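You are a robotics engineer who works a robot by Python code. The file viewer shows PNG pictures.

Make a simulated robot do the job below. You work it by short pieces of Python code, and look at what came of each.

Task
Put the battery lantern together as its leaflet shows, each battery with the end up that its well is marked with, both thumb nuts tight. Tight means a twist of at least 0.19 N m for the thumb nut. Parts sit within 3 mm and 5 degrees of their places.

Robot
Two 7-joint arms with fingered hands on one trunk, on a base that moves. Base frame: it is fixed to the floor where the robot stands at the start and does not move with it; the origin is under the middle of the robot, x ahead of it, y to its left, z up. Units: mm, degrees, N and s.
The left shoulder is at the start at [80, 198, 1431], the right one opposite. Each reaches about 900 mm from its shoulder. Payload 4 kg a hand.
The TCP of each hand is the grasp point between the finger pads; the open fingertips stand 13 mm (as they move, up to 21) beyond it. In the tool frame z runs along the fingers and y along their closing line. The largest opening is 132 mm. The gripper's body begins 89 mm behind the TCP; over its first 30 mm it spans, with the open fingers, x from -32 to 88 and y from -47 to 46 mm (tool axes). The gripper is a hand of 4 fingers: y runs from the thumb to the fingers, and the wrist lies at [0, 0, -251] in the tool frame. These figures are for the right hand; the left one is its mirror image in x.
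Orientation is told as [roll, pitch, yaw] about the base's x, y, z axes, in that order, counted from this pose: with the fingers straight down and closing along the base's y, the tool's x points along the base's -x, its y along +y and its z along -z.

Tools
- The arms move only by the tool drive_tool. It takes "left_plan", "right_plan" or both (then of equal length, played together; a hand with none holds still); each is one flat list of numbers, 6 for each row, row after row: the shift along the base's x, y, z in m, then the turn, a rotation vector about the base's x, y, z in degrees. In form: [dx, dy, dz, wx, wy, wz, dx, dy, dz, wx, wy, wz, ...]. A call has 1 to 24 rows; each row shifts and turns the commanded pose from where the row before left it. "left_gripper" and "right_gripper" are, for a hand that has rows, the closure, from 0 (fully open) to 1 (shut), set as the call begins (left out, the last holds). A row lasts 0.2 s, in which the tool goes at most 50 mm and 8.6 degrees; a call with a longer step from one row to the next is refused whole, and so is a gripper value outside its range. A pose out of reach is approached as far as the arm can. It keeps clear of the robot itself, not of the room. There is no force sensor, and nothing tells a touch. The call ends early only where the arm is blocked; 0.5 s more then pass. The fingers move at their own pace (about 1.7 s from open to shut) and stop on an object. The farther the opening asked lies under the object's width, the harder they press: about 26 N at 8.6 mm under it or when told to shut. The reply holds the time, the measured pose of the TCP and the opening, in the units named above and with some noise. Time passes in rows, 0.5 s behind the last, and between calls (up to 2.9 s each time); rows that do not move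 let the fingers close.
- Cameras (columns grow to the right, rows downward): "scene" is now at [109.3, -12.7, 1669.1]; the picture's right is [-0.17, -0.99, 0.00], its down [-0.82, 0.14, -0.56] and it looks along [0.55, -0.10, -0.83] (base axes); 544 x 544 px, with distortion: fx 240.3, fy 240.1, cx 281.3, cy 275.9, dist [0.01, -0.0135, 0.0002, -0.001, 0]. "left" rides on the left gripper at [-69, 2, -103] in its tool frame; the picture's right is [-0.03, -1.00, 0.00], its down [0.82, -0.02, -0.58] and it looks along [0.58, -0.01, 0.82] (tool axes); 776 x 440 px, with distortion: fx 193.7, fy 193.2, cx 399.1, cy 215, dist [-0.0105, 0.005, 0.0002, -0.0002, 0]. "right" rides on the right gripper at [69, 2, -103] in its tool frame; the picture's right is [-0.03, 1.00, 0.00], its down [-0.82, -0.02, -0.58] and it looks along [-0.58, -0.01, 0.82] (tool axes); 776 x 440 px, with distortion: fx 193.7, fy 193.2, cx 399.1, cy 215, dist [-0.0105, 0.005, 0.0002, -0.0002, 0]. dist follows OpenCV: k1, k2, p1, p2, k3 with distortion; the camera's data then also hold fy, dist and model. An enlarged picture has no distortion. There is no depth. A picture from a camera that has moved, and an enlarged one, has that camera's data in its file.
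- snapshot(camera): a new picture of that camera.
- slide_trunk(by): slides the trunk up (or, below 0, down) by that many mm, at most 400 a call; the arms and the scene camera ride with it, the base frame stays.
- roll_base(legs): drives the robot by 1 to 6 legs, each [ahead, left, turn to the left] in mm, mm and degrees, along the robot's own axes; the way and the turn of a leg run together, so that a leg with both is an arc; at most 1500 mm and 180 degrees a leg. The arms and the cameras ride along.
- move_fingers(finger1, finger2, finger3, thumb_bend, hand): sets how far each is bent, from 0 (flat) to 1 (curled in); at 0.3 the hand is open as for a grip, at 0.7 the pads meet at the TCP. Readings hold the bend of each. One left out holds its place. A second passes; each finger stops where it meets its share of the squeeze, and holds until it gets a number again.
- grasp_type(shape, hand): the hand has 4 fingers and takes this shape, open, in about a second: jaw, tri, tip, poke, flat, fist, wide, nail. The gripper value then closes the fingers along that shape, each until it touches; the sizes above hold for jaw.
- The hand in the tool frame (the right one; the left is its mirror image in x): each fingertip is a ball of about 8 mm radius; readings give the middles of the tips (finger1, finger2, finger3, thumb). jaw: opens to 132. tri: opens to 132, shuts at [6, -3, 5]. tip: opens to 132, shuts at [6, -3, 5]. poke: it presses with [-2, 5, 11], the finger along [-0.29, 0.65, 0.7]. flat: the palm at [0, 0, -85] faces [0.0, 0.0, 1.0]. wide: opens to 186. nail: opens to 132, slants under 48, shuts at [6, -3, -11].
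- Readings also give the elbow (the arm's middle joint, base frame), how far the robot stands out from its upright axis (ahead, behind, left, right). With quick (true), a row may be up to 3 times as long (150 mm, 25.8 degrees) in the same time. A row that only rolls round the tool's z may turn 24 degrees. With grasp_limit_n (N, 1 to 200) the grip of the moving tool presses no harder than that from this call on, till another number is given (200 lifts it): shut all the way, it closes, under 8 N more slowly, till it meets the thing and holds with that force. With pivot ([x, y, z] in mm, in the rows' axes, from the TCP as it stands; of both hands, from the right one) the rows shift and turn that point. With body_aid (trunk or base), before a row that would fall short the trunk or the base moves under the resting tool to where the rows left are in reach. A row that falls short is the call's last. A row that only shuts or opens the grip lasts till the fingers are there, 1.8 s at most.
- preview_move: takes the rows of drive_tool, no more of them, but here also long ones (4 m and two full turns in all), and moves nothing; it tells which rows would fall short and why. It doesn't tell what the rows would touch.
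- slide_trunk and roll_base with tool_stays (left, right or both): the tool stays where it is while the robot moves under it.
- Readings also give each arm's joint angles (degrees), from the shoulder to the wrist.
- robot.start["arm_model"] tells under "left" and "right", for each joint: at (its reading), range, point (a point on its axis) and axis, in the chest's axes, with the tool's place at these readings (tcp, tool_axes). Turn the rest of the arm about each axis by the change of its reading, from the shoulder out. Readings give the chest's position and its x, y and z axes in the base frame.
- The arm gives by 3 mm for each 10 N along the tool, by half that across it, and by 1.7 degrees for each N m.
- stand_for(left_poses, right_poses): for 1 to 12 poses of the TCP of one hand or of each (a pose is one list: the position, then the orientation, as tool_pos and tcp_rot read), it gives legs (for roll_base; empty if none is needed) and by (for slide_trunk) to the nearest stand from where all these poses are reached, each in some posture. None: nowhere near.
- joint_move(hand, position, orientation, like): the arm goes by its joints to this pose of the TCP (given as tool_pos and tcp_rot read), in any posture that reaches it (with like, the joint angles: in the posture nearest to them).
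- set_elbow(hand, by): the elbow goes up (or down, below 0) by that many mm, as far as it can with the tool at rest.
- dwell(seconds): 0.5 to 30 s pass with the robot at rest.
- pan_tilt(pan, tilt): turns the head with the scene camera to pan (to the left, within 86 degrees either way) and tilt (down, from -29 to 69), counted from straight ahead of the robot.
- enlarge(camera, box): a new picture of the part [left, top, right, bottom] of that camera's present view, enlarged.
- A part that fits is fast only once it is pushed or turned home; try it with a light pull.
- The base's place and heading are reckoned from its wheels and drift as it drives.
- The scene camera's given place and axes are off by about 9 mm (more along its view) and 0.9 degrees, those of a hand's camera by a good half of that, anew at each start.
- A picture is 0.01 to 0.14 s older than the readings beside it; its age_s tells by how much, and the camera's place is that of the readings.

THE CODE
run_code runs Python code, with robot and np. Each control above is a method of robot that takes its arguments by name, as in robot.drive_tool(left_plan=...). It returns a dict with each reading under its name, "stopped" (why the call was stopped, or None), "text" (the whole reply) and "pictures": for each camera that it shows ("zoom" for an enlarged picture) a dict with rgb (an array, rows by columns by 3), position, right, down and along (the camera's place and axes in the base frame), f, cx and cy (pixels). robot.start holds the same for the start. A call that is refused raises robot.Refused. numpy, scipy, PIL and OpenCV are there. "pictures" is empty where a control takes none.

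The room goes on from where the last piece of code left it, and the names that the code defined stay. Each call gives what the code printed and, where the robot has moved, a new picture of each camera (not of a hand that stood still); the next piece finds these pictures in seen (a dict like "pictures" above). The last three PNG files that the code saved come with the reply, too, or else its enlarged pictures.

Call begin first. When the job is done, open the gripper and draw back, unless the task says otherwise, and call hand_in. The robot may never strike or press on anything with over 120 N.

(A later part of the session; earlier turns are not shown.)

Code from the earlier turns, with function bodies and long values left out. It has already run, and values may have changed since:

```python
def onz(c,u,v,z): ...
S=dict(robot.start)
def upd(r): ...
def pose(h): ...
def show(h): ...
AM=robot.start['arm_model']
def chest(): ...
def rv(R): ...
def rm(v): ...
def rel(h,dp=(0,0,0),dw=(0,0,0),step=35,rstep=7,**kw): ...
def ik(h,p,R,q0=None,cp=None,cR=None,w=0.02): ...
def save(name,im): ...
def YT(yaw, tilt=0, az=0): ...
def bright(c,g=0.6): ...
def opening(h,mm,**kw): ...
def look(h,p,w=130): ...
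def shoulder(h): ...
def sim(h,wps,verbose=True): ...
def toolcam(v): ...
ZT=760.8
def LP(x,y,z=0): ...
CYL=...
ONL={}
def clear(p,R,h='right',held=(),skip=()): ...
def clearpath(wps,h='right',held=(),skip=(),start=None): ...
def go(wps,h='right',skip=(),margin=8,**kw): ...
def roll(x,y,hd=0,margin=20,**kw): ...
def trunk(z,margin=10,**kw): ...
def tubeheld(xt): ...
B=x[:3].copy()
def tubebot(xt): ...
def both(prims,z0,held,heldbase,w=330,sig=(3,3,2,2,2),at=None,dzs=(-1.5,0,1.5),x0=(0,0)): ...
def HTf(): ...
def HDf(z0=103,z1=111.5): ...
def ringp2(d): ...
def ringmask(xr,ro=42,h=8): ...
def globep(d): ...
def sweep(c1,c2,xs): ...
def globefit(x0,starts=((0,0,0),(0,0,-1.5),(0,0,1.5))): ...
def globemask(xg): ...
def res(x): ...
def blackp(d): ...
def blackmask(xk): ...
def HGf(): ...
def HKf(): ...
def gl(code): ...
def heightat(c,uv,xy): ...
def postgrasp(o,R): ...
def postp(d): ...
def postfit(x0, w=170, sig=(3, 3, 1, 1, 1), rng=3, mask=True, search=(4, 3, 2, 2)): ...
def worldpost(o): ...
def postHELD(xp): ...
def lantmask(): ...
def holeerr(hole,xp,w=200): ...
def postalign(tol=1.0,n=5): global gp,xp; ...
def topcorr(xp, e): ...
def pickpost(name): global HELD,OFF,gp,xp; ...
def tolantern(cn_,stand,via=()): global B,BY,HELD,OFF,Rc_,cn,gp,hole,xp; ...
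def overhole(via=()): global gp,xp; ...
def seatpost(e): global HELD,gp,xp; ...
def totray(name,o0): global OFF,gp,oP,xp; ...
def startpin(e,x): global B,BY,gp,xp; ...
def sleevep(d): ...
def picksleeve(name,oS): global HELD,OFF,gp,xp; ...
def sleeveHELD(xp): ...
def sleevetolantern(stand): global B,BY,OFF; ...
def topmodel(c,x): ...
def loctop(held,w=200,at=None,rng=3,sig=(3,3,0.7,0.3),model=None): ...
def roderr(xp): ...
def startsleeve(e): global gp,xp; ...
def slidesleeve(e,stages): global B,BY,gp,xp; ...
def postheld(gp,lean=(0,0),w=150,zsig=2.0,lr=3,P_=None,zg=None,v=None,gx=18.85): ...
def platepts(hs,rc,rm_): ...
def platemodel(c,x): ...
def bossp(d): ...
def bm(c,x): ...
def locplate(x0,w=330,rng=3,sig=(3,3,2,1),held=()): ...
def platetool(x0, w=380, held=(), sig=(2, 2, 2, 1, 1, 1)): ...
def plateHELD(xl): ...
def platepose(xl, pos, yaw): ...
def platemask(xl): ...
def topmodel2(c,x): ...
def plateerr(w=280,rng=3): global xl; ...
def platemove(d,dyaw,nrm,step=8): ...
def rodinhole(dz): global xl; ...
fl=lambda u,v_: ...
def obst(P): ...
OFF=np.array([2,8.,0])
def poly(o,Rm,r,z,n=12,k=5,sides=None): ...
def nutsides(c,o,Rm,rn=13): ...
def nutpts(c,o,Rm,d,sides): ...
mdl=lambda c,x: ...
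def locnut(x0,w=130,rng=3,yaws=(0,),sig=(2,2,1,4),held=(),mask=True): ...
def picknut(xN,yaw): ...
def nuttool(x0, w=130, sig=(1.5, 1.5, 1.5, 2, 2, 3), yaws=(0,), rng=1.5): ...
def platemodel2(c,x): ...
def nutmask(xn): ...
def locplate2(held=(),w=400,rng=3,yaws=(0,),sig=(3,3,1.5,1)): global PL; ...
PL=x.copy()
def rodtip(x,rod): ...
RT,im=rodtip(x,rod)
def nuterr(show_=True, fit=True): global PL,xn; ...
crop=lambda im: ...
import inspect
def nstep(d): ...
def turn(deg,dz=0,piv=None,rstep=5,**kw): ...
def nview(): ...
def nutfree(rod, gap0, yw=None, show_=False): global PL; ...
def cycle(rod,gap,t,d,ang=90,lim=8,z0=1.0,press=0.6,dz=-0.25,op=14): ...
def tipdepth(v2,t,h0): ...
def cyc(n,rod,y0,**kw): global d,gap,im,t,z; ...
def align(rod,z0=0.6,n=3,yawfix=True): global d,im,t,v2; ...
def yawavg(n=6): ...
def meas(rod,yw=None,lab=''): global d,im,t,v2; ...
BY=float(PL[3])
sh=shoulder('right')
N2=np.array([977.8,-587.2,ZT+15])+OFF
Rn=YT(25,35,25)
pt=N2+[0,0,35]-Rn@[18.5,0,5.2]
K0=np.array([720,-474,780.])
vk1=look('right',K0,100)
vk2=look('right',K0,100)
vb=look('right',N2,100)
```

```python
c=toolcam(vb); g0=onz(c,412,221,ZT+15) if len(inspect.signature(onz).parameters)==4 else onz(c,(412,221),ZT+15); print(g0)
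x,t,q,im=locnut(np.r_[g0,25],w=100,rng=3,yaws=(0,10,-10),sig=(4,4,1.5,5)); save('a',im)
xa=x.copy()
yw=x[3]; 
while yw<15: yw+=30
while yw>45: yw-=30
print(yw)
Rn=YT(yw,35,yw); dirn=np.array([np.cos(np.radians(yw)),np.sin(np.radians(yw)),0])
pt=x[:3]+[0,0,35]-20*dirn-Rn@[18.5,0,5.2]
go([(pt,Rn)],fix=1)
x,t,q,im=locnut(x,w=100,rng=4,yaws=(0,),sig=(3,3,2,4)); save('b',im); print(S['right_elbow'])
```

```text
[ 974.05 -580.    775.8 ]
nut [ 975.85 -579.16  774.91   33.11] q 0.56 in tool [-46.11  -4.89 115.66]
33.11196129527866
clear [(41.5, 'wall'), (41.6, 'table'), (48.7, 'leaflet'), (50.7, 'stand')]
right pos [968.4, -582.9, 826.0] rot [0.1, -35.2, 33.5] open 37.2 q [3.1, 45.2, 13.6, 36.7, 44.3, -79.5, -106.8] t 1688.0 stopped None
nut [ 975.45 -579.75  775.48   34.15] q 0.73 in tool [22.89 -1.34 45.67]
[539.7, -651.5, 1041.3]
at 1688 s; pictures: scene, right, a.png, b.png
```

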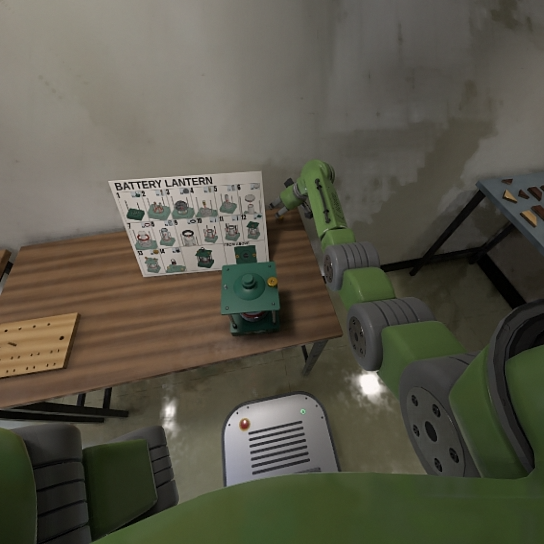

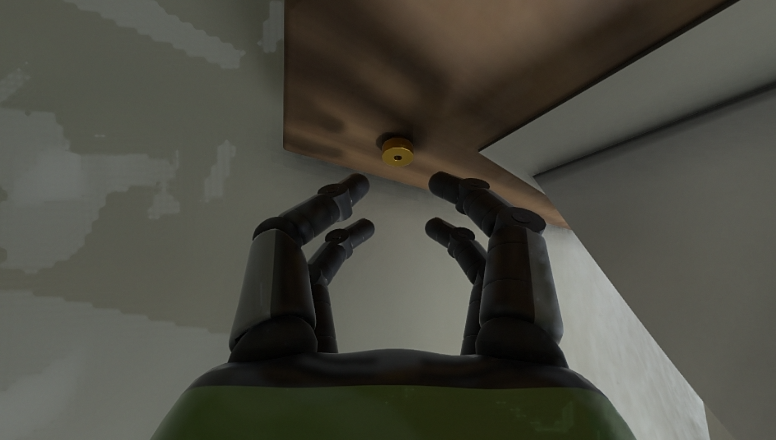

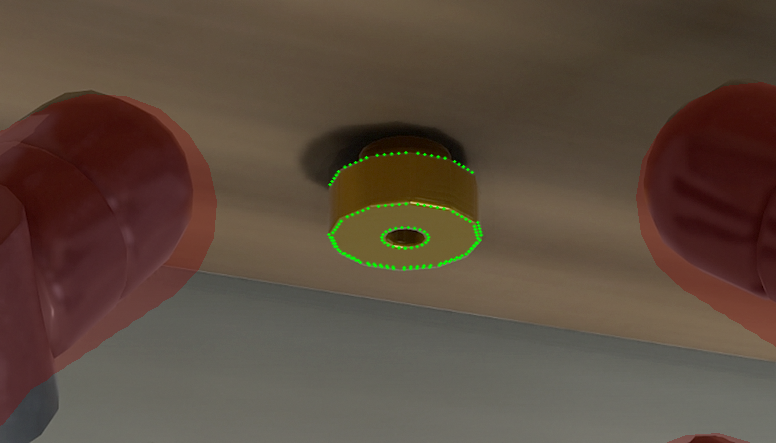

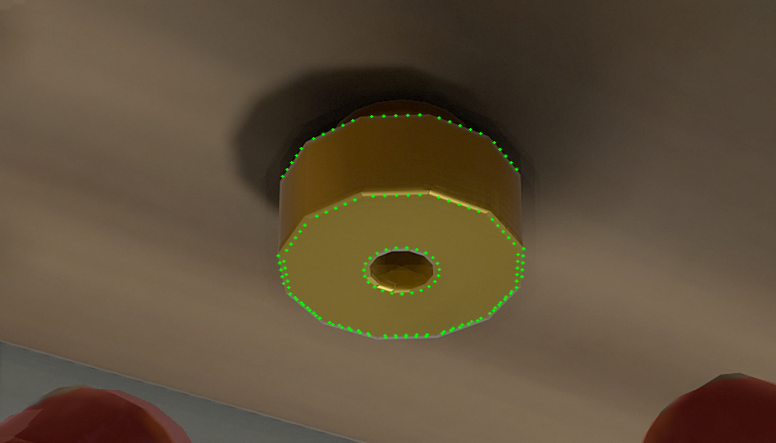

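```python
BM=np.array([18.7,0.2,5.2])
pt=x[:3]+[0,0,10]-Rn@BM
go([(pt,Rn)],fix=1,step=15)
x,t,q,im=locnut(x,w=110,rng=3,sig=(2,2,2,4))
p,R=pose('right'); e=x[:3]-[0,0,4.6]-(p+R@BM); print(e)
rel('right',e+[0,0,2],step=5); upd(robot.dwell(seconds=0.5))
for i in range(3):
    x,t,q,im=locnut(x,w=110,rng=2,sig=(2,2,2,4)); p,R=pose('right'); e=x[:3]-[0,0,4.6]-(p+R@BM); print('err',e)
    if np.abs(e).max()<0.6: break
    rel('right',e*0.85); upd(robot.dwell(seconds=0.5))
save('a',im); show('right')
```

```text
clear [(17.3, 'table'), (24.9, 'wall'), (31.6, 'stand'), (63.6, 'leaflet')]
right pos [985.3, -571.1, 800.8] rot [-0.3, -34.7, 33.3] open 37.2 q [1.9, 56.5, 2.9, 26.7, 40.9, -68.3, -112.8] t 1689.8 stopped None
nut [ 975.14 -579.05  775.52   33.88] q 0.60 in tool [24.96 -1.   13.47]
[  0.31  -1.28 -14.96]
nut [ 975.09 -580.3   776.02   33.87] q 0.57 in tool [17.31  0.57  2.7 ]
err [-0.44  0.17 -1.75]
nut [ 975.7  -579.7   775.83   34.43] q 0.55 in tool [16.48  0.12  2.03]
err [ 0.04 -0.04 -0.73]
nut [ 975.98 -579.65  775.68   34.11] q 0.53 in tool [16.39 -0.04  2.51]
err [ 0.43  0.01 -1.07]
right pos [986.2, -573.1, 786.5] rot [-0.2, -34.7, 33.3] open 37.5 q [2.0, 59.8, -1.1, 24.0, 40.6, -64.4, -115.8] t 1695.3 stopped None
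at 1695 s; pictures: scene, right, a.png
```

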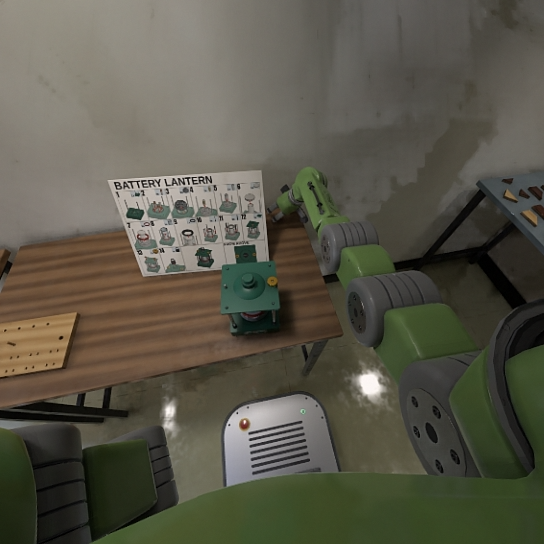

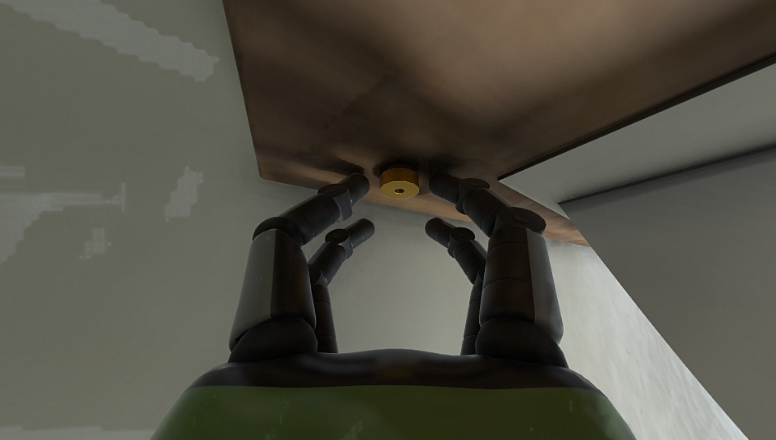

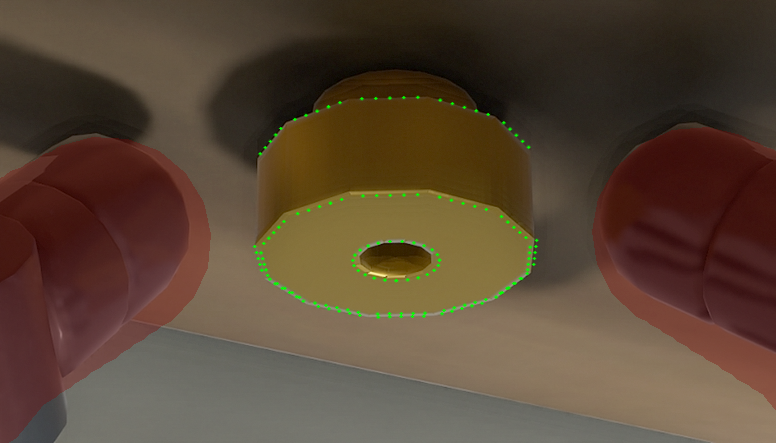

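```python
x,t,q,im=locnut(x,w=110,rng=2,sig=(2,2,2,4)); p,R=pose('right'); e=x[:3]-[0,0,4.6]-(p+R@BM); print('err',e)
opening('right',14,lim=8)
x,t,q,im=locnut(x,w=110,rng=2,sig=(2,2,2,4)); p,R=pose('right')
Rb_=np.diag([1.,-1,-1]); xn=np.r_[t,rv(R.T@rm([0,0,x[3]])@rm([0,0,180])@Rb_.T)]; print(xn)
rel('right',[0,0,25],step=8); upd(robot.dwell(seconds=0.5))
xn,q,im=nuttool(xn,w=110); save('a',im); p,R=pose('right'); print('up',R@rm(xn[3:6])@[0,0,-1.])
```

```text
nut [ 976.14 -579.7   775.48   34.19] q 0.56 in tool [16.17  0.02  2.21]
err [ 0.41  0.06 -0.7 ]
open 18.4 tips [[18.3, 18.3, 4.9], [-17.9, 7.1, 1.7], [-17.7, -6.6, 2.3], [17.8, -17.9, 5.0]] [0.64, 0.71, 0.72, 0.63]
nut [ 977.61 -579.07  774.65   34.14] q 0.36 in tool [15.66 -0.15  3.91]
[15.66 -0.15  3.91 -0.54 34.8  -0.9 ]
nut in tool [15.41 -0.18  4.32 -0.79 34.4  -1.23] q 0.44
up [-0.   -0.01  1.  ]
at 1700 s; pictures: scene, right, a.png
```

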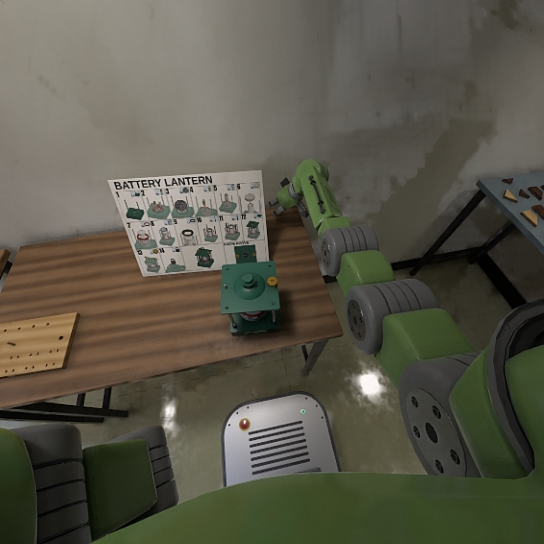

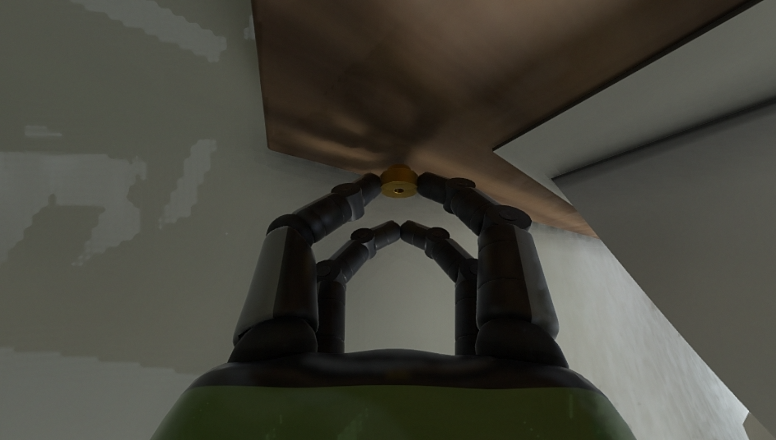

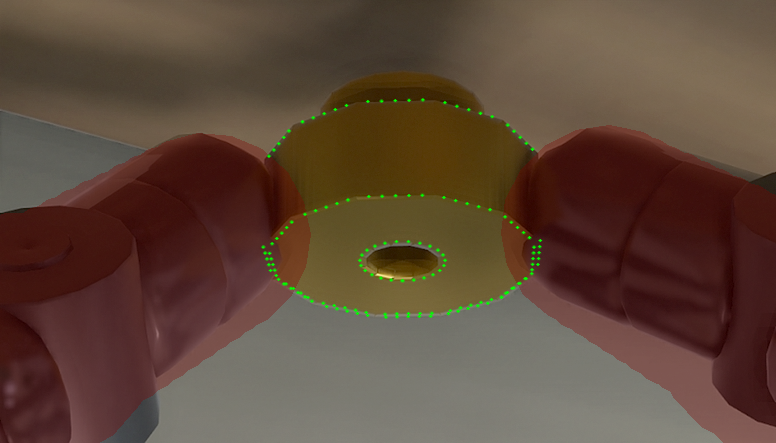

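```python
xn[:3]=[16.1,-0.1,2.4]
def nutHELD(xn):
    a=rm(xn[3:6])@[0,0,1.]; return [(xn[:3]+a*5,xn[:3]+a*8,12)]
HELD=nutHELD(xn)
p,R=pose('right')
go([(p+[-110,-50,40],R),(np.array([790,-660,880.]),R)])
NL=LP(0,58.16,128.8+15)
for rx,ry,cz in ((10,-130,1365),(30,-200,1350),(40,-260,1350),(0,-200,1365),(60,-300,1350)):
    out=[]; q=np.array([5,-1,70,36,55,-139,-60.])
    for yw,tl in ((60,35),(41,0),(86,0),(131,0)):
        Rn=YT(yw,tl,yw); pt=NL-Rn@[18,0,1]; cp=np.array([rx,ry,cz])
        q,e=ik('right',pt,Rn,q,cp=cp); out.append((yw,int(np.linalg.norm(pt-251*Rn[:,2]-cp-[80,-198,0])),q.round().astype(int).tolist(),round(e,1)))
    print(rx,ry,cz); [print('   ',o) for o in out]
```

```text
clear [(22.5, 'table'), (40.1, 'wall'), (46.4, 'stand'), (56.8, 'leaflet')]
{'dmin': 440, 'dmax': 608, 'J2min': 0, 'J6min': 82, 'J7': (-105, -88), 'err': np.float64(0.0)}
Traceback (most recent call last):
  File "code294", line 6, in <module>
    go([(p+[-110,-50,40],R),(np.array([790,-660,880.]),R)])
    ~~^^^^^^^^^^^^^^^^^^^^^^^^^^^^^^^^^^^^^^^^^^^^^^^^^^^^^
  File "code83", line 55, in go
    return path(h,wps,**kw)
  File "code50", line 20, in path
    if o['dmin']<min(dmin,d0-5): print(o); raise Exception('wrist too near the shoulder')
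                                           ^^^^^^^^^^^^^^^^^^^^^^^^^^^^^^^^^^^^^^^^^^^^^^
Exception: wrist too near the shoulder
at 1700 s; pictures: none, as the robot has not moved
```

```python
go([(p+[-110,-50,40],R),(np.array([840,-650,870.]),R)])
NL=LP(0,58.16,128.8+15)
for rx,ry,cz in ((10,-130,1365),(30,-200,1350),(40,-260,1350),(0,-200,1365),(60,-300,1350)):
    out=[]; q=np.array([5,-1,70,36,55,-139,-60.])
    for yw,tl in ((60,35),(41,0),(86,0),(131,0)):
        Rn=YT(yw,tl,yw); pt=NL-Rn@[18,0,1]; cp=np.array([rx,ry,cz])
        q,e=ik('right',pt,Rn,q,cp=cp); out.append((yw,int(np.linalg.norm(pt-251*Rn[:,2]-cp-[80,-198,0])),q.round().astype(int).tolist(),round(e,1)))
    print(rx,ry,cz); [print('   ',o) for o in out]
```

```text
clear [(22.5, 'table'), (40.1, 'wall'), (46.4, 'stand'), (56.8, 'leaflet')]
right pos [838.8, -650.4, 871.4] rot [-0.3, -34.8, 33.3] open 18.4 q [12.0, 8.9, 42.9, 65.9, 59.5, -111.0, -92.4] t 1703.9 stopped None
10 -130 1365
    (60, 516, [20, 4, 51, 48, 73, -115, -127], np.float64(0.0))
    (41, 553, [4, 18, 48, 34, 44, -126, -91], np.float64(0.0))
    (86, 541, [3, 16, 45, 43, 48, -131, -131], np.float64(0.0))
    (131, 529, [4, 15, 38, 55, 53, -138, -172], np.float64(0.0))
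30 -200 1350
    (60, 475, [12, -7, 57, 56, 71, -114, -118], np.float64(0.0))
    (41, 529, [-4, 11, 56, 36, 47, -131, -80], np.float64(0.0))
    (86, 518, [-5, 10, 52, 45, 51, -136, -120], np.float64(0.0))
    (131, 505, [-4, 8, 47, 55, 56, -143, -160], np.float64(0.0))
40 -260 1350
    (60, 459, [4, -11, 59, 60, 67, -110, -113], np.float64(0.0))
    (41, 527, [-11, 11, 58, 35, 47, -130, -73], np.float64(0.0))
    (86, 517, [-12, 9, 54, 44, 51, -136, -113], np.float64(0.0))
    (131, 504, [-12, 7, 49, 54, 56, -142, -153], np.float64(0.0))
0 -200 1365
    (60, 508, [11, 1, 52, 49, 68, -109, -122], np.float64(0.0))
    (41, 562, [-4, 21, 47, 31, 43, -123, -85], np.float64(0.0))
    (86, 551, [-5, 19, 44, 40, 46, -128, -125], np.float64(0.0))
    (131, 538, [-4, 16, 41, 48, 50, -134, -167], np.float64(0.0))
60 -300 1350
    (60, 440, [-2, -16, 60, 65, 64, -108, -109], np.float64(0.0))
    (41, 517, [-16, 7, 60, 36, 48, -131, -67], np.float64(0.0))
    (86, 508, [-17, 6, 56, 45, 52, -137, -107], np.float64(0.0))
    (131, 495, [-17, 5, 51, 55, 57, -143, -147], np.float64(0.0))
at 1704 s; pictures: scene, right
```

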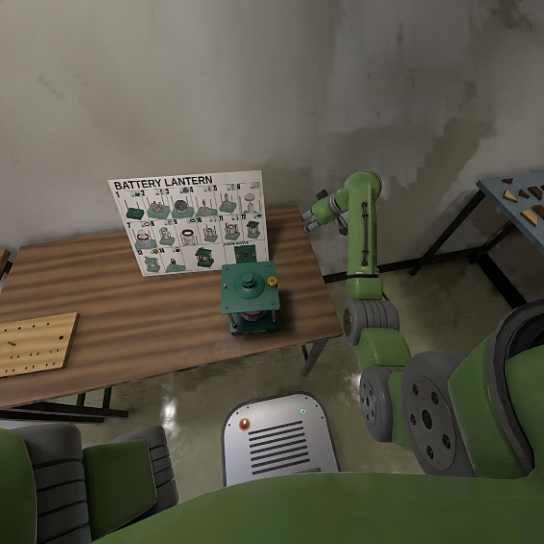

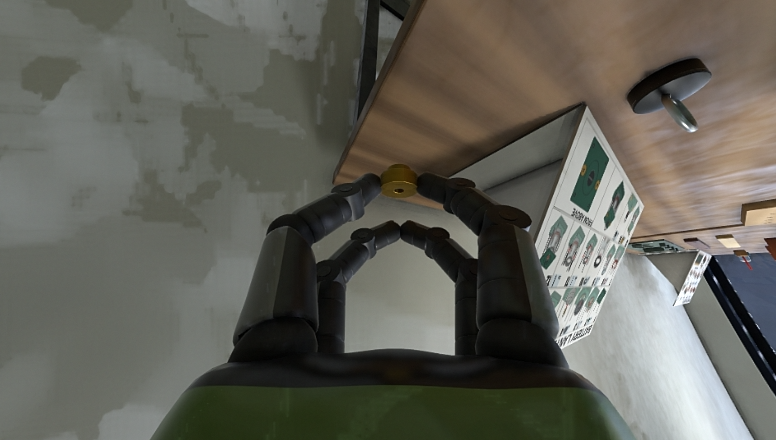

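```python
vk3=look('right',K0,100); save('b',bright(vk3,0.6)[::-1,::-1])
trunk(1360); roll(10,-255); show('right')
Rn=YT(70,35,70); 
def nutpose(xn,top,yaw):
    # tool pose that sets the held nut upright with its top at 'top'
    R=YT(yaw,35,yaw); up=R@rm(xn[3:6])@[0,0,-1.]; w=np.cross(up,[0,0,1.]); R=rm(np.degrees(w))@R
    return top-R@xn[:3],R
xn1,q,im=nuttool(xn,w=110,sig=(0.5,1.5,0.4,2,3,3))
pt,Rn=nutpose(xn1,LP(0,58.16,128.8+13.4+15.2+22),70)
go([(pt+[0,0,25],Rn),(pt,Rn)],fix=1)
save('a',im)
```

```text
chest [177.5, -439.4, 1358.4] None
robot [10.5, -258.6, 1.0] [9.7, -257.4, 1357.9] None
right pos [671.8, -465.4, 1022.9] rot [-0.3, -34.8, 33.6] open 18.3 q [11.9, 9.4, 42.2, 66.6, 59.8, -111.7, -91.9] t 1709.0 stopped None
nut in tool [15.82 -0.46  3.36 -0.99 34.44 -0.97] q 0.43
clear [(18.0, 'rod+1'), (27.8, 'spigot'), (31.2, 'boss'), (31.2, 'plate')]
right pos [605.1, -364.7, 986.2] rot [-1.1, -34.6, 70.7] open 18.3 q [6.1, 5.8, 42.5, 65.1, 77.7, -125.3, -111.5] t 1712.3 stopped None
at 1712 s; pictures: scene, right, left, b.png, a.png
```

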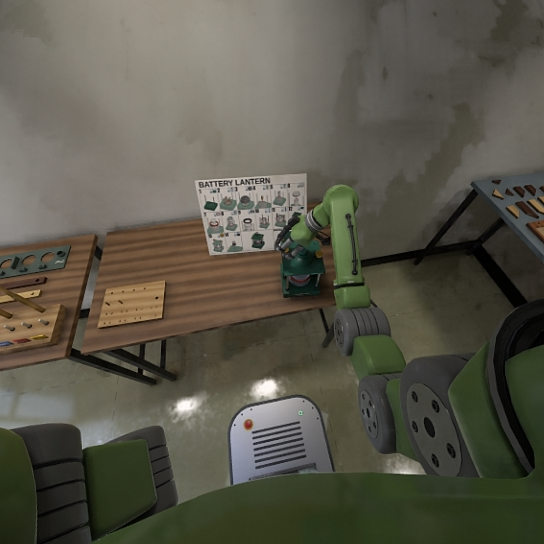

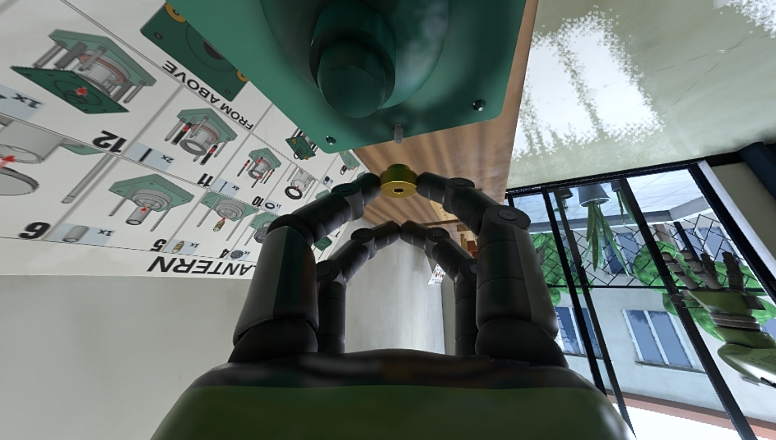

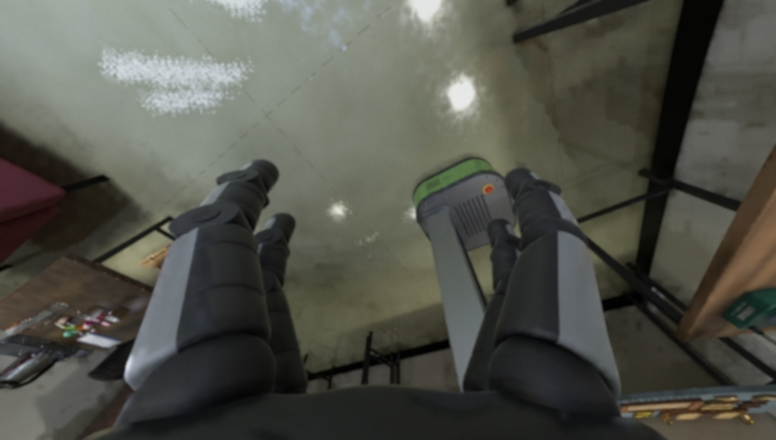

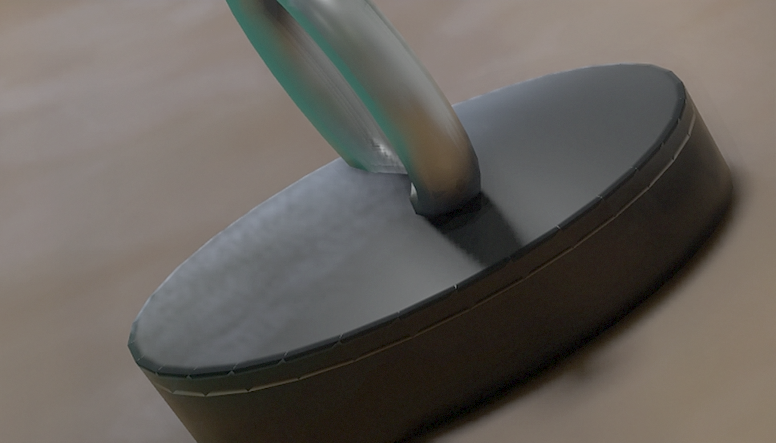

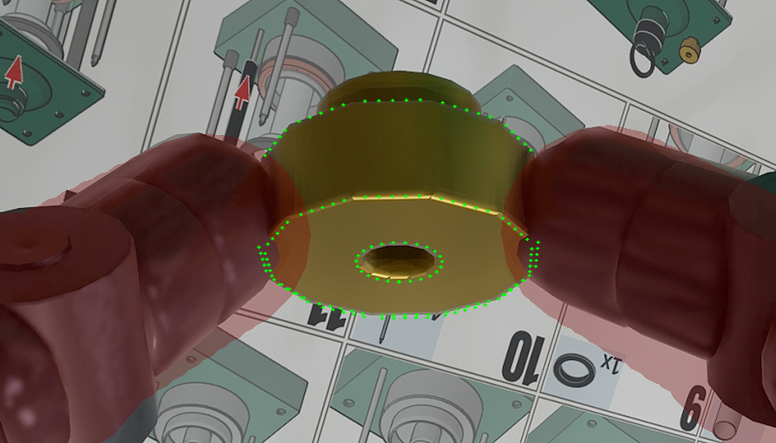

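```python
xn=xn1.copy()
def nutmask(xn):
    a=rm(xn[3:6])@[0,0,1.] if len(xn)>3 else np.array([0,0,1.])
    return [('cyl',xn[:3],xn[:3]+a*12,13.3)]
PL[:3]=LP(0,0,128.8); PL[3]=BY
x,q,v,im=locplate2(nutmask(xn),w=420,rng=7,yaws=(0,1,-1),sig=(5,5,2,1.5)); print(x,q); save('a',im)
PL=x.copy()
RT2,im=rodtip(x,(0,58.16)); save('b',im)
```

```text
[ 598.42 -435.41  923.52   -4.01] 0.5188679245283019
rod tip on plate [-0.86 58.14 13.61] q 0.83
at 1712 s; pictures: a.png, b.png
```

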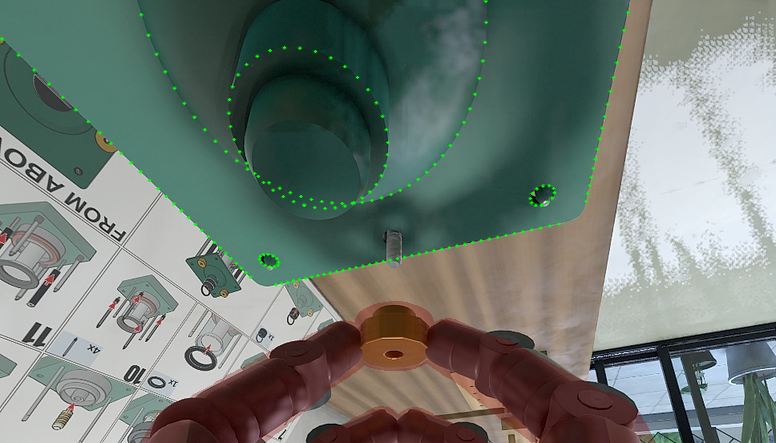

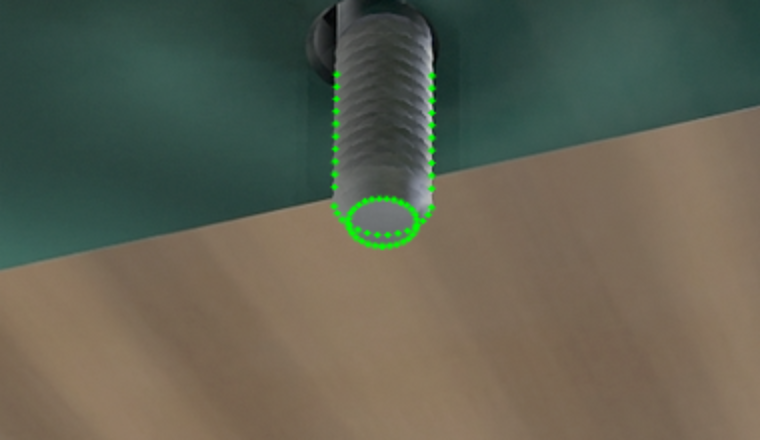

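```python
RTR=RT.copy(); RT=RT2.copy(); B[:2]=PL[:2]; B[2]=PL[2]-128.8; BY=float(PL[3])
e,up,im=nuterr(fit=False)
rel('right',e+[0,0,10],step=8); upd(robot.dwell(seconds=0.5))
e,up,im=nuterr(fit=False); r_,im2=rodtip(PL,RT); 
rel('right',(e+[0,0,4])*[0.8,0.8,1],step=4); upd(robot.dwell(seconds=0.5))
xn,q,im1=nuttool(xn,w=110,sig=(0.5,1.5,0.2,2,3,3))
e,up,im=nuterr(fit=False); save('a',im)
p,R=pose('right'); z=look('right',p+R@xn[:3]-[0,0,10],110); save('b',bright(z,0.6)[::-1,::-1])
```

```text
plate [ 598.44 -435.4   923.49   -3.98] q 0.53 | nut->tip [ -0.38  -2.   -22.15] gap to plate 35.76 axis [-0.01 -0.  ]
plate [ 597.08 -434.28  924.85   -4.21] q 0.51 | nut->tip [-0.25 -0.58 -9.63] gap to plate 23.24 axis [-0.01  0.  ]
rod tip on plate [-0.95 57.88 13.63] q 0.84
nut in tool [15.64 -0.51  3.98 -1.15 35.25 -1.28] q 0.53
plate [ 597.75 -434.48  924.12   -4.19] q 0.51 | nut->tip [-0.05 -1.22 -3.46] gap to plate 17.07 axis [-0.    0.02]
at 1715 s; pictures: scene, right, a.png, b.png
```

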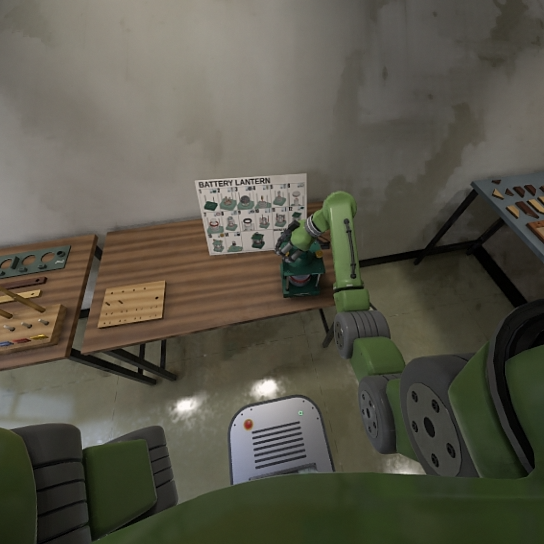

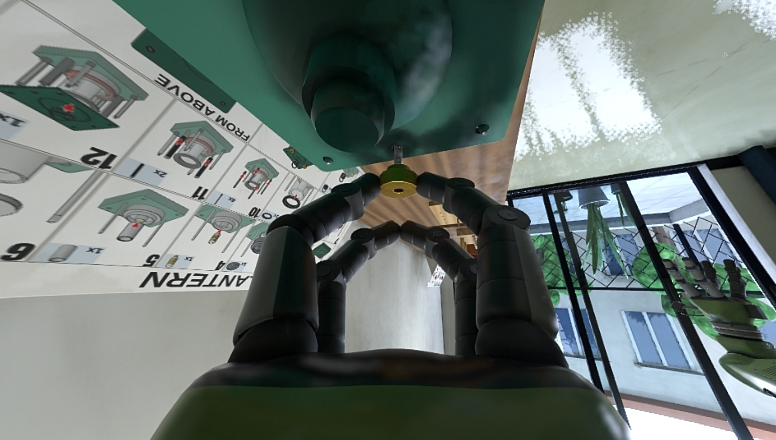

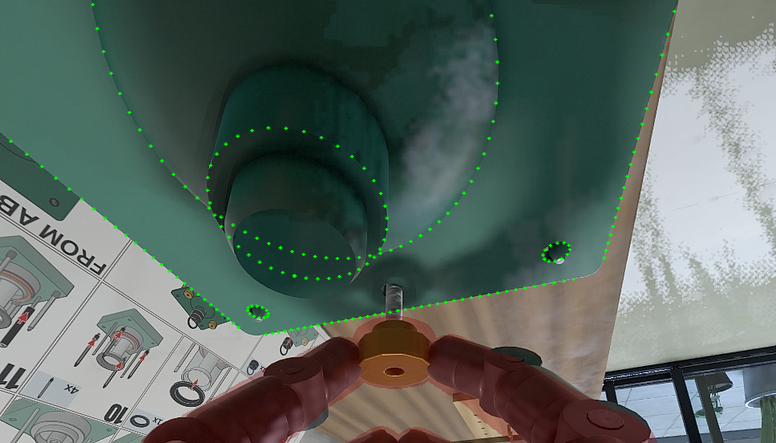

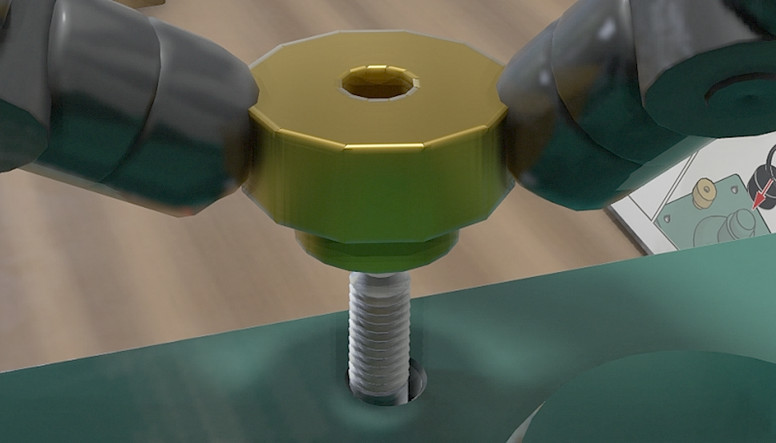

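```python
xn[:3]=[15.9,-0.5,3.1]; xn0=xn.copy()
def nstep2(dz,gain=0.7):
    global xn,e
    rel('right',[e[0]*gain,e[1]*gain,dz],step=3); upd(robot.dwell(seconds=0.5))
    xn,q,im1=nuttool(np.r_[xn0[:3],xn[3:]],w=110,sig=(0.7,1.5,0.1,2,4,3))
    e,up,im=nuterr(fit=False)
    p,R=pose('right'); z=look('right',p+R@xn[:3]-[0,0,10],110); return bright(z,0.6)[::-1,::-1][:,140:640]
e,up,im=nuterr(fit=False)
i1=nstep2(-2.5); i2=nstep2(-2); i3=nstep2(-1.5)
save('a',np.hstack([i1,i2,i3]))
```

```text
plate [ 597.75 -434.49  924.12   -4.18] q 0.51 | nut->tip [ 0.22 -0.57 -4.04] gap to plate 17.65 axis [-0.    0.02]
nut in tool [16.02 -0.5   3.07 -1.27 36.09 -1.07] q 0.46
plate [ 596.85 -434.66  924.81   -4.22] q 0.48 | nut->tip [ 0.61  0.47 -2.21] gap to plate 15.82 axis [0.01 0.03]
nut in tool [16.04 -0.46  3.05 -1.67 36.15 -1.59] q 0.46
plate [ 596.87 -434.1   925.2    -4.15] q 0.47 | nut->tip [-0.17  0.4  -0.5 ] gap to plate 14.12 axis [0.01 0.03]
nut in tool [15.9  -0.48  3.11 -1.03 34.61 -0.3 ] q 0.48
plate [ 596.98 -435.48  924.46   -4.21] q 0.44 | nut->tip [-0.66  0.32  1.83] gap to plate 11.78 axis [-0.  0.]
at 1718 s; pictures: scene, right, a.png
```

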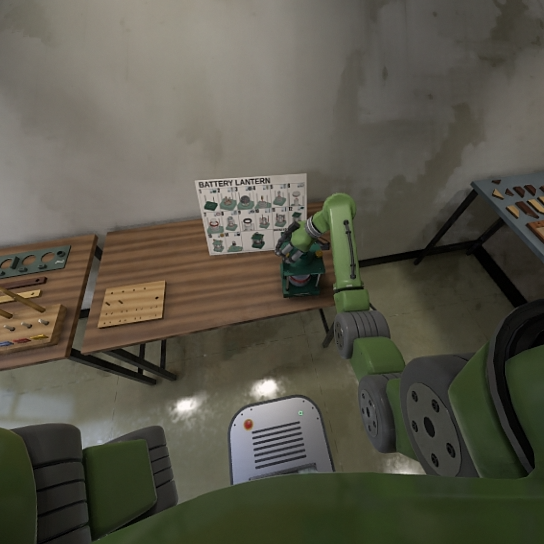

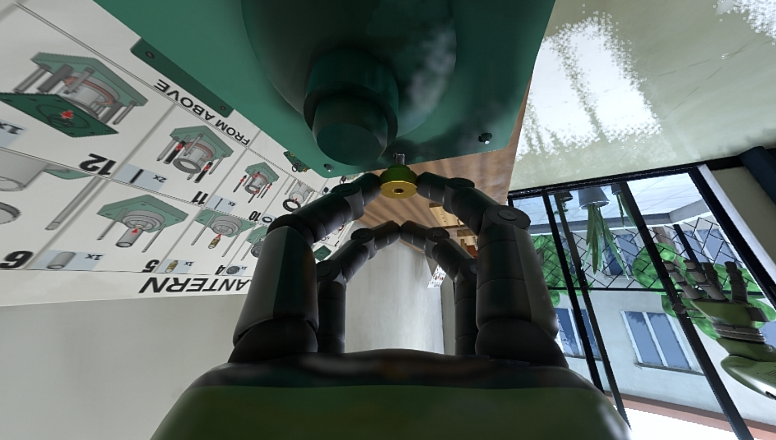

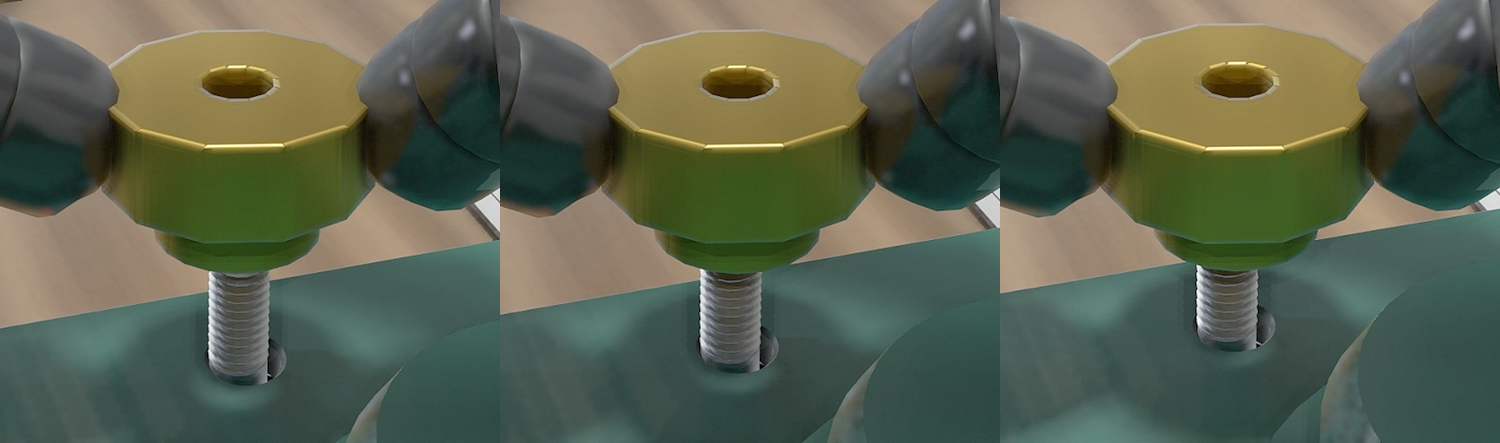

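```python
e=e+[0.15,0.3,0]
i1=nstep2(-2.0); i2=nstep2(-2); i3=nstep2(-1.8)
save('a',np.hstack([i1,i2,i3])); print(clear(*pose('right'))[:4])
```

```text
nut in tool [15.97 -0.5   3.35 -0.87 37.26 -0.41] q 0.42
plate [ 597.84 -435.17  924.85   -4.21] q 0.42 | nut->tip [-0.46 -0.26  4.13] gap to plate 9.48 axis [0.01 0.05]
nut in tool [16.07 -0.51  3.21 -0.88 36.91 -0.59] q 0.42
plate [ 595.29 -436.95  924.62   -3.99] q 0.31 | nut->tip [-1.23 -1.36  7.06] gap to plate 6.55 axis [0.01 0.04]
nut in tool [16.01 -0.51  3.07 -1.2  35.43 -0.98] q 0.40
plate [ 596.53 -432.97  924.87   -4.19] q 0.40 | nut->tip [0.53 0.25 7.57] gap to plate 6.05 axis [0.   0.02]
[(4.5, 'rod+1'), (11.3, 'plate'), (17.8, 'dome'), (18.6, 'sleeve1')]
at 1721 s; pictures: scene, right, a.png
```

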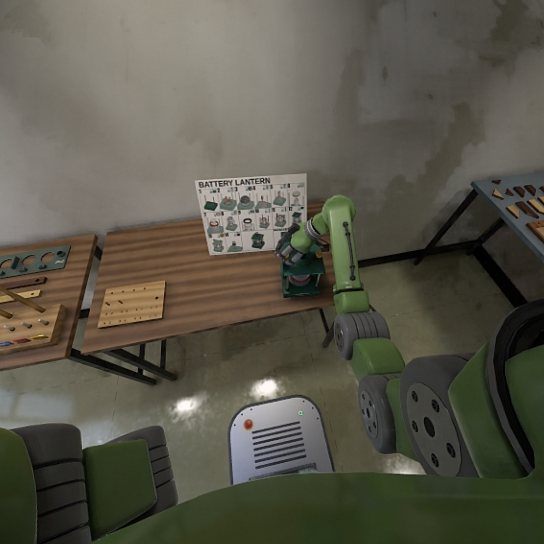

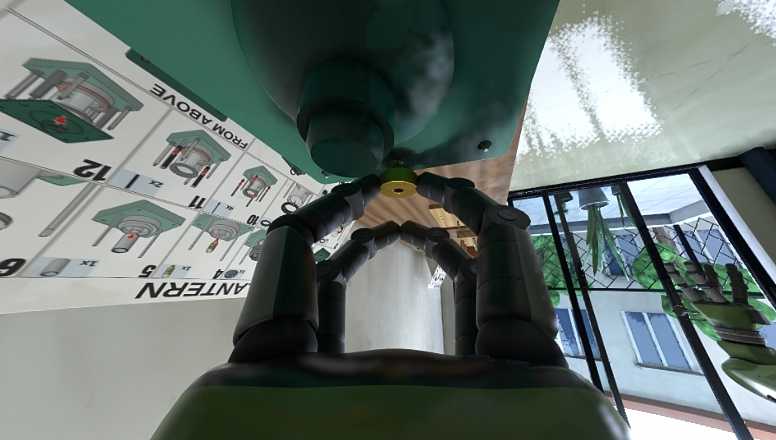

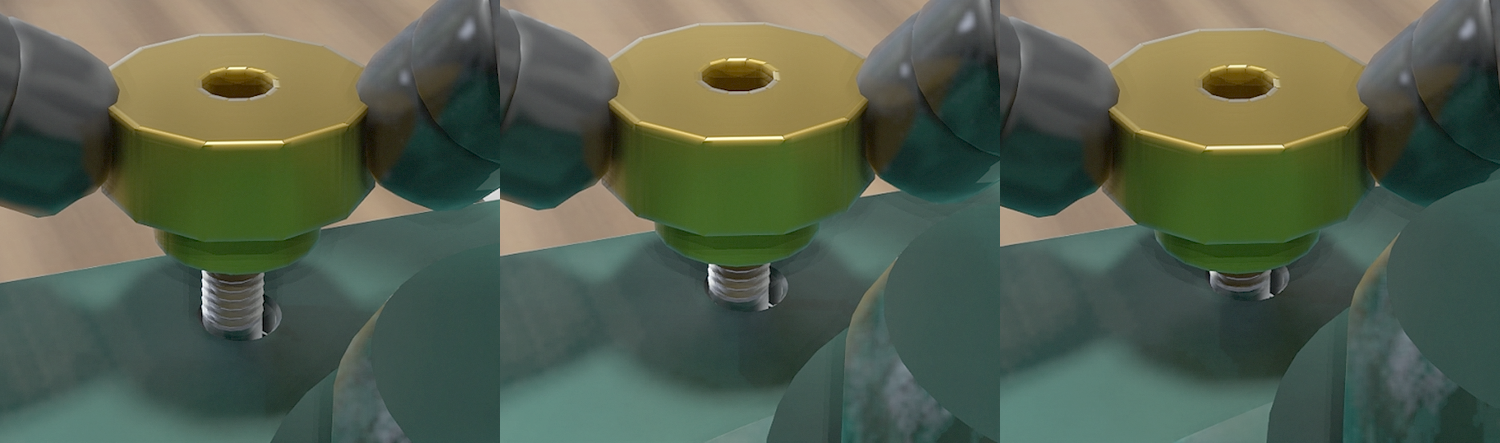

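```python
e=e*0.5
i1=nstep2(-1.3)
opening('right',33,wait=1); HELD=[]
p,R=pose('right'); z=look('right',p+R@xn[:3]-[0,0,10],110); save('b',np.hstack([i1,bright(z,0.6)[::-1,::-1][:,140:640]]))
rel('right',[0,0,30],step=10)
Y0L=BY+90+45; print(Y0L)
NL=PL[:3]+rm([0,0,PL[3]])@np.array([RT[0],RT[1],0])
Rn=YT(Y0L)
go([(NL+[0,0,62]-YT(100)@[19,0,0],YT(100)),(NL+[0,0,50]-Rn@[19,0,0],Rn),(NL+[0,0,30]-Rn@[19,0,0],Rn)],fix=1,margin=5)
_nm=nutmask
d,t,im,v2=nutfree(RT,4.3); print(tipdepth(v2,t,0)); save('a',im)
```

```text
nut in tool [16.74 -1.72  3.31 -1.2  35.11 -0.53] q 0.41
plate [ 597.16 -433.81  925.01   -4.11] q 0.40 | nut->tip [0.29 0.84 9.22] gap to plate 4.39 axis [0.   0.01]
open 33.6 tips [[17.7, 24.5, 4.7], [-18.4, 24.5, 4.0], [-18.0, -24.8, 4.7], [19.5, -24.3, 5.7]] [0.6, 0.6, 0.6, 0.6]
130.98598990286143
clear [(16.3, 'post-11'), (16.3, 'rod+1'), (16.9, 'dome'), (18.5, 'plate')]
right pos [589.7, -361.2, 954.5] rot [0.0, -0.1, 131.2] open 33.6 q [-9.6, 19.5, 31.5, 61.8, 60.5, -148.1, -150.3] t 1732.9 stopped None
plate [ 597.86 -433.79  924.4    -3.97] q 0.54 | nut d [ 0.3  -0.    0.21  0.2 ] q 0.58 gap 4.51 top in tool [18.61  0.83 10.36] tcp over plate 30.1
(np.float64(-0.7999999999999994), np.float32(9.439805))
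at 1733 s; pictures: scene, right, b.png, a.png
```

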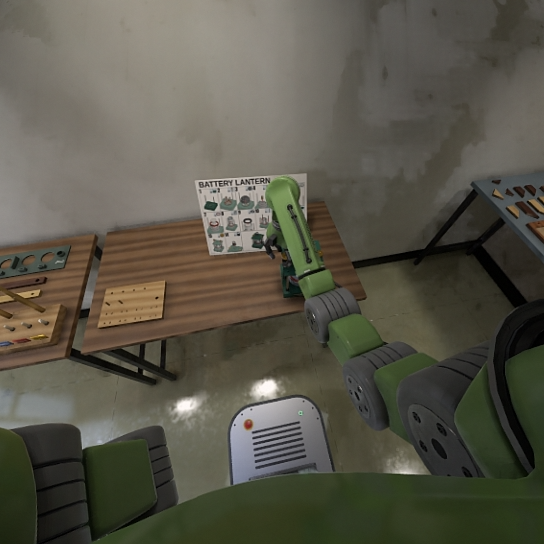

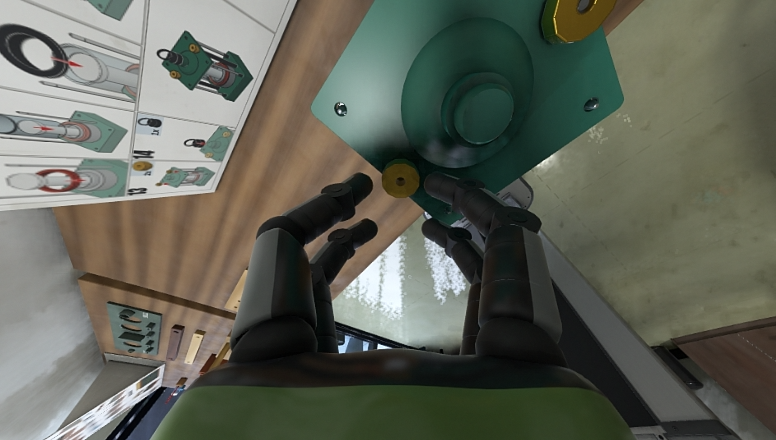

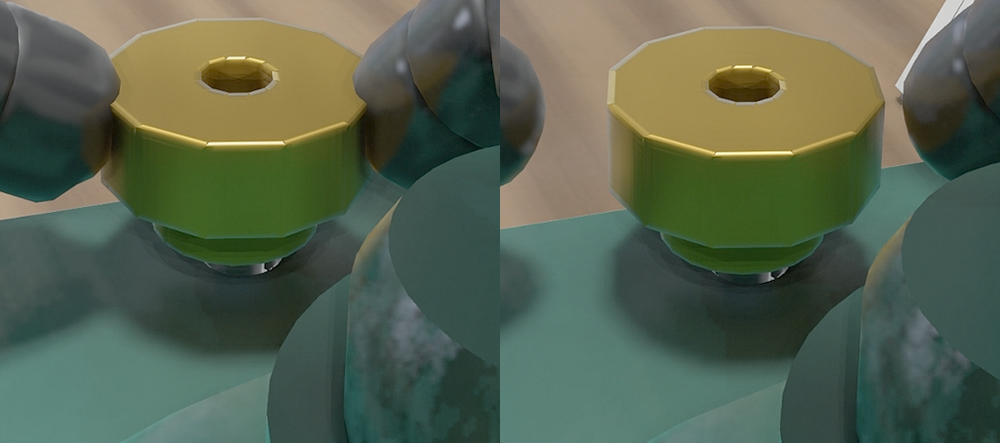

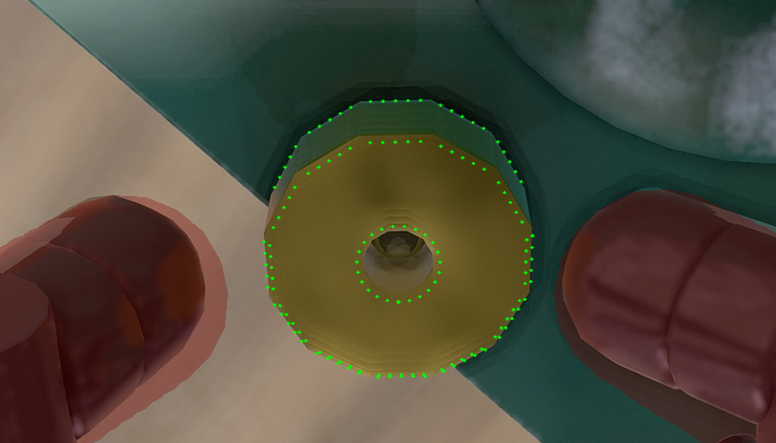

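```python
gap=4.5; LOG=[]
p,R=pose('right'); rel('right',R@(t-[19,0.3,1.5]),step=4); upd(robot.dwell(seconds=0.5))
d,t,im,v2=nutfree(RT,gap)
cyc(4,RT,Y0L,press=0.9,z0=0.8)
```

```text
plate [ 598.38 -433.89  924.53   -3.9 ] q 0.50 | nut d [ 0.34 -0.03  0.04  0.09] q 0.57 gap 4.54 top in tool [18.3   0.59  1.8 ] tcp over plate 21.6
tips [ 19.8 -18.2] [ 19.8 -17. ] yaw 131.3
plate [ 596.85 -434.06  924.17   -4.03] q 0.50 | nut d [ 0.42 -0.1   0.02  1.54] q 0.49 gap 4.52 top in tool [19.47 -0.34  0.81] tcp over plate 20.5
   >>> tip depth -1.45 (7) total turn 90
tips [ 17.8 -18.1] [ 19.1 -16.4] yaw 131.1
plate [ 597.2  -435.65  924.75   -3.92] q 0.50 | nut d [ 0.42 -0.08 -0.34  3.3 ] q 0.60 gap 4.18 top in tool [18.76 -0.11  1.57] tcp over plate 20.8
   >>> tip depth 6.15 (10) total turn 180
tips [ 17.4 -17.6] [ 19.7 -16.7] yaw 131.5
plate [ 597.94 -432.75  925.33   -3.93] q 0.48 | nut d [ 0.34 -0.05 -0.21  3.16] q 0.59 gap 3.97 top in tool [18.67  0.23  1.03] tcp over plate 20.2
   >>> tip depth 5.75 (12) total turn 270
tips [ 18.3 -18.2] [ 19.1 -16.6] yaw 131.4
plate [ 597.23 -434.56  924.97   -3.94] q 0.49 | nut d [ 0.34  0.05 -0.5   2.8 ] q 0.59 gap 3.48 top in tool [19.39  0.16  1.55] tcp over plate 20.1
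   >>> tip depth 6.45 (13) total turn 360
at 1778 s; pictures: scene, right, a.png, b.png
```

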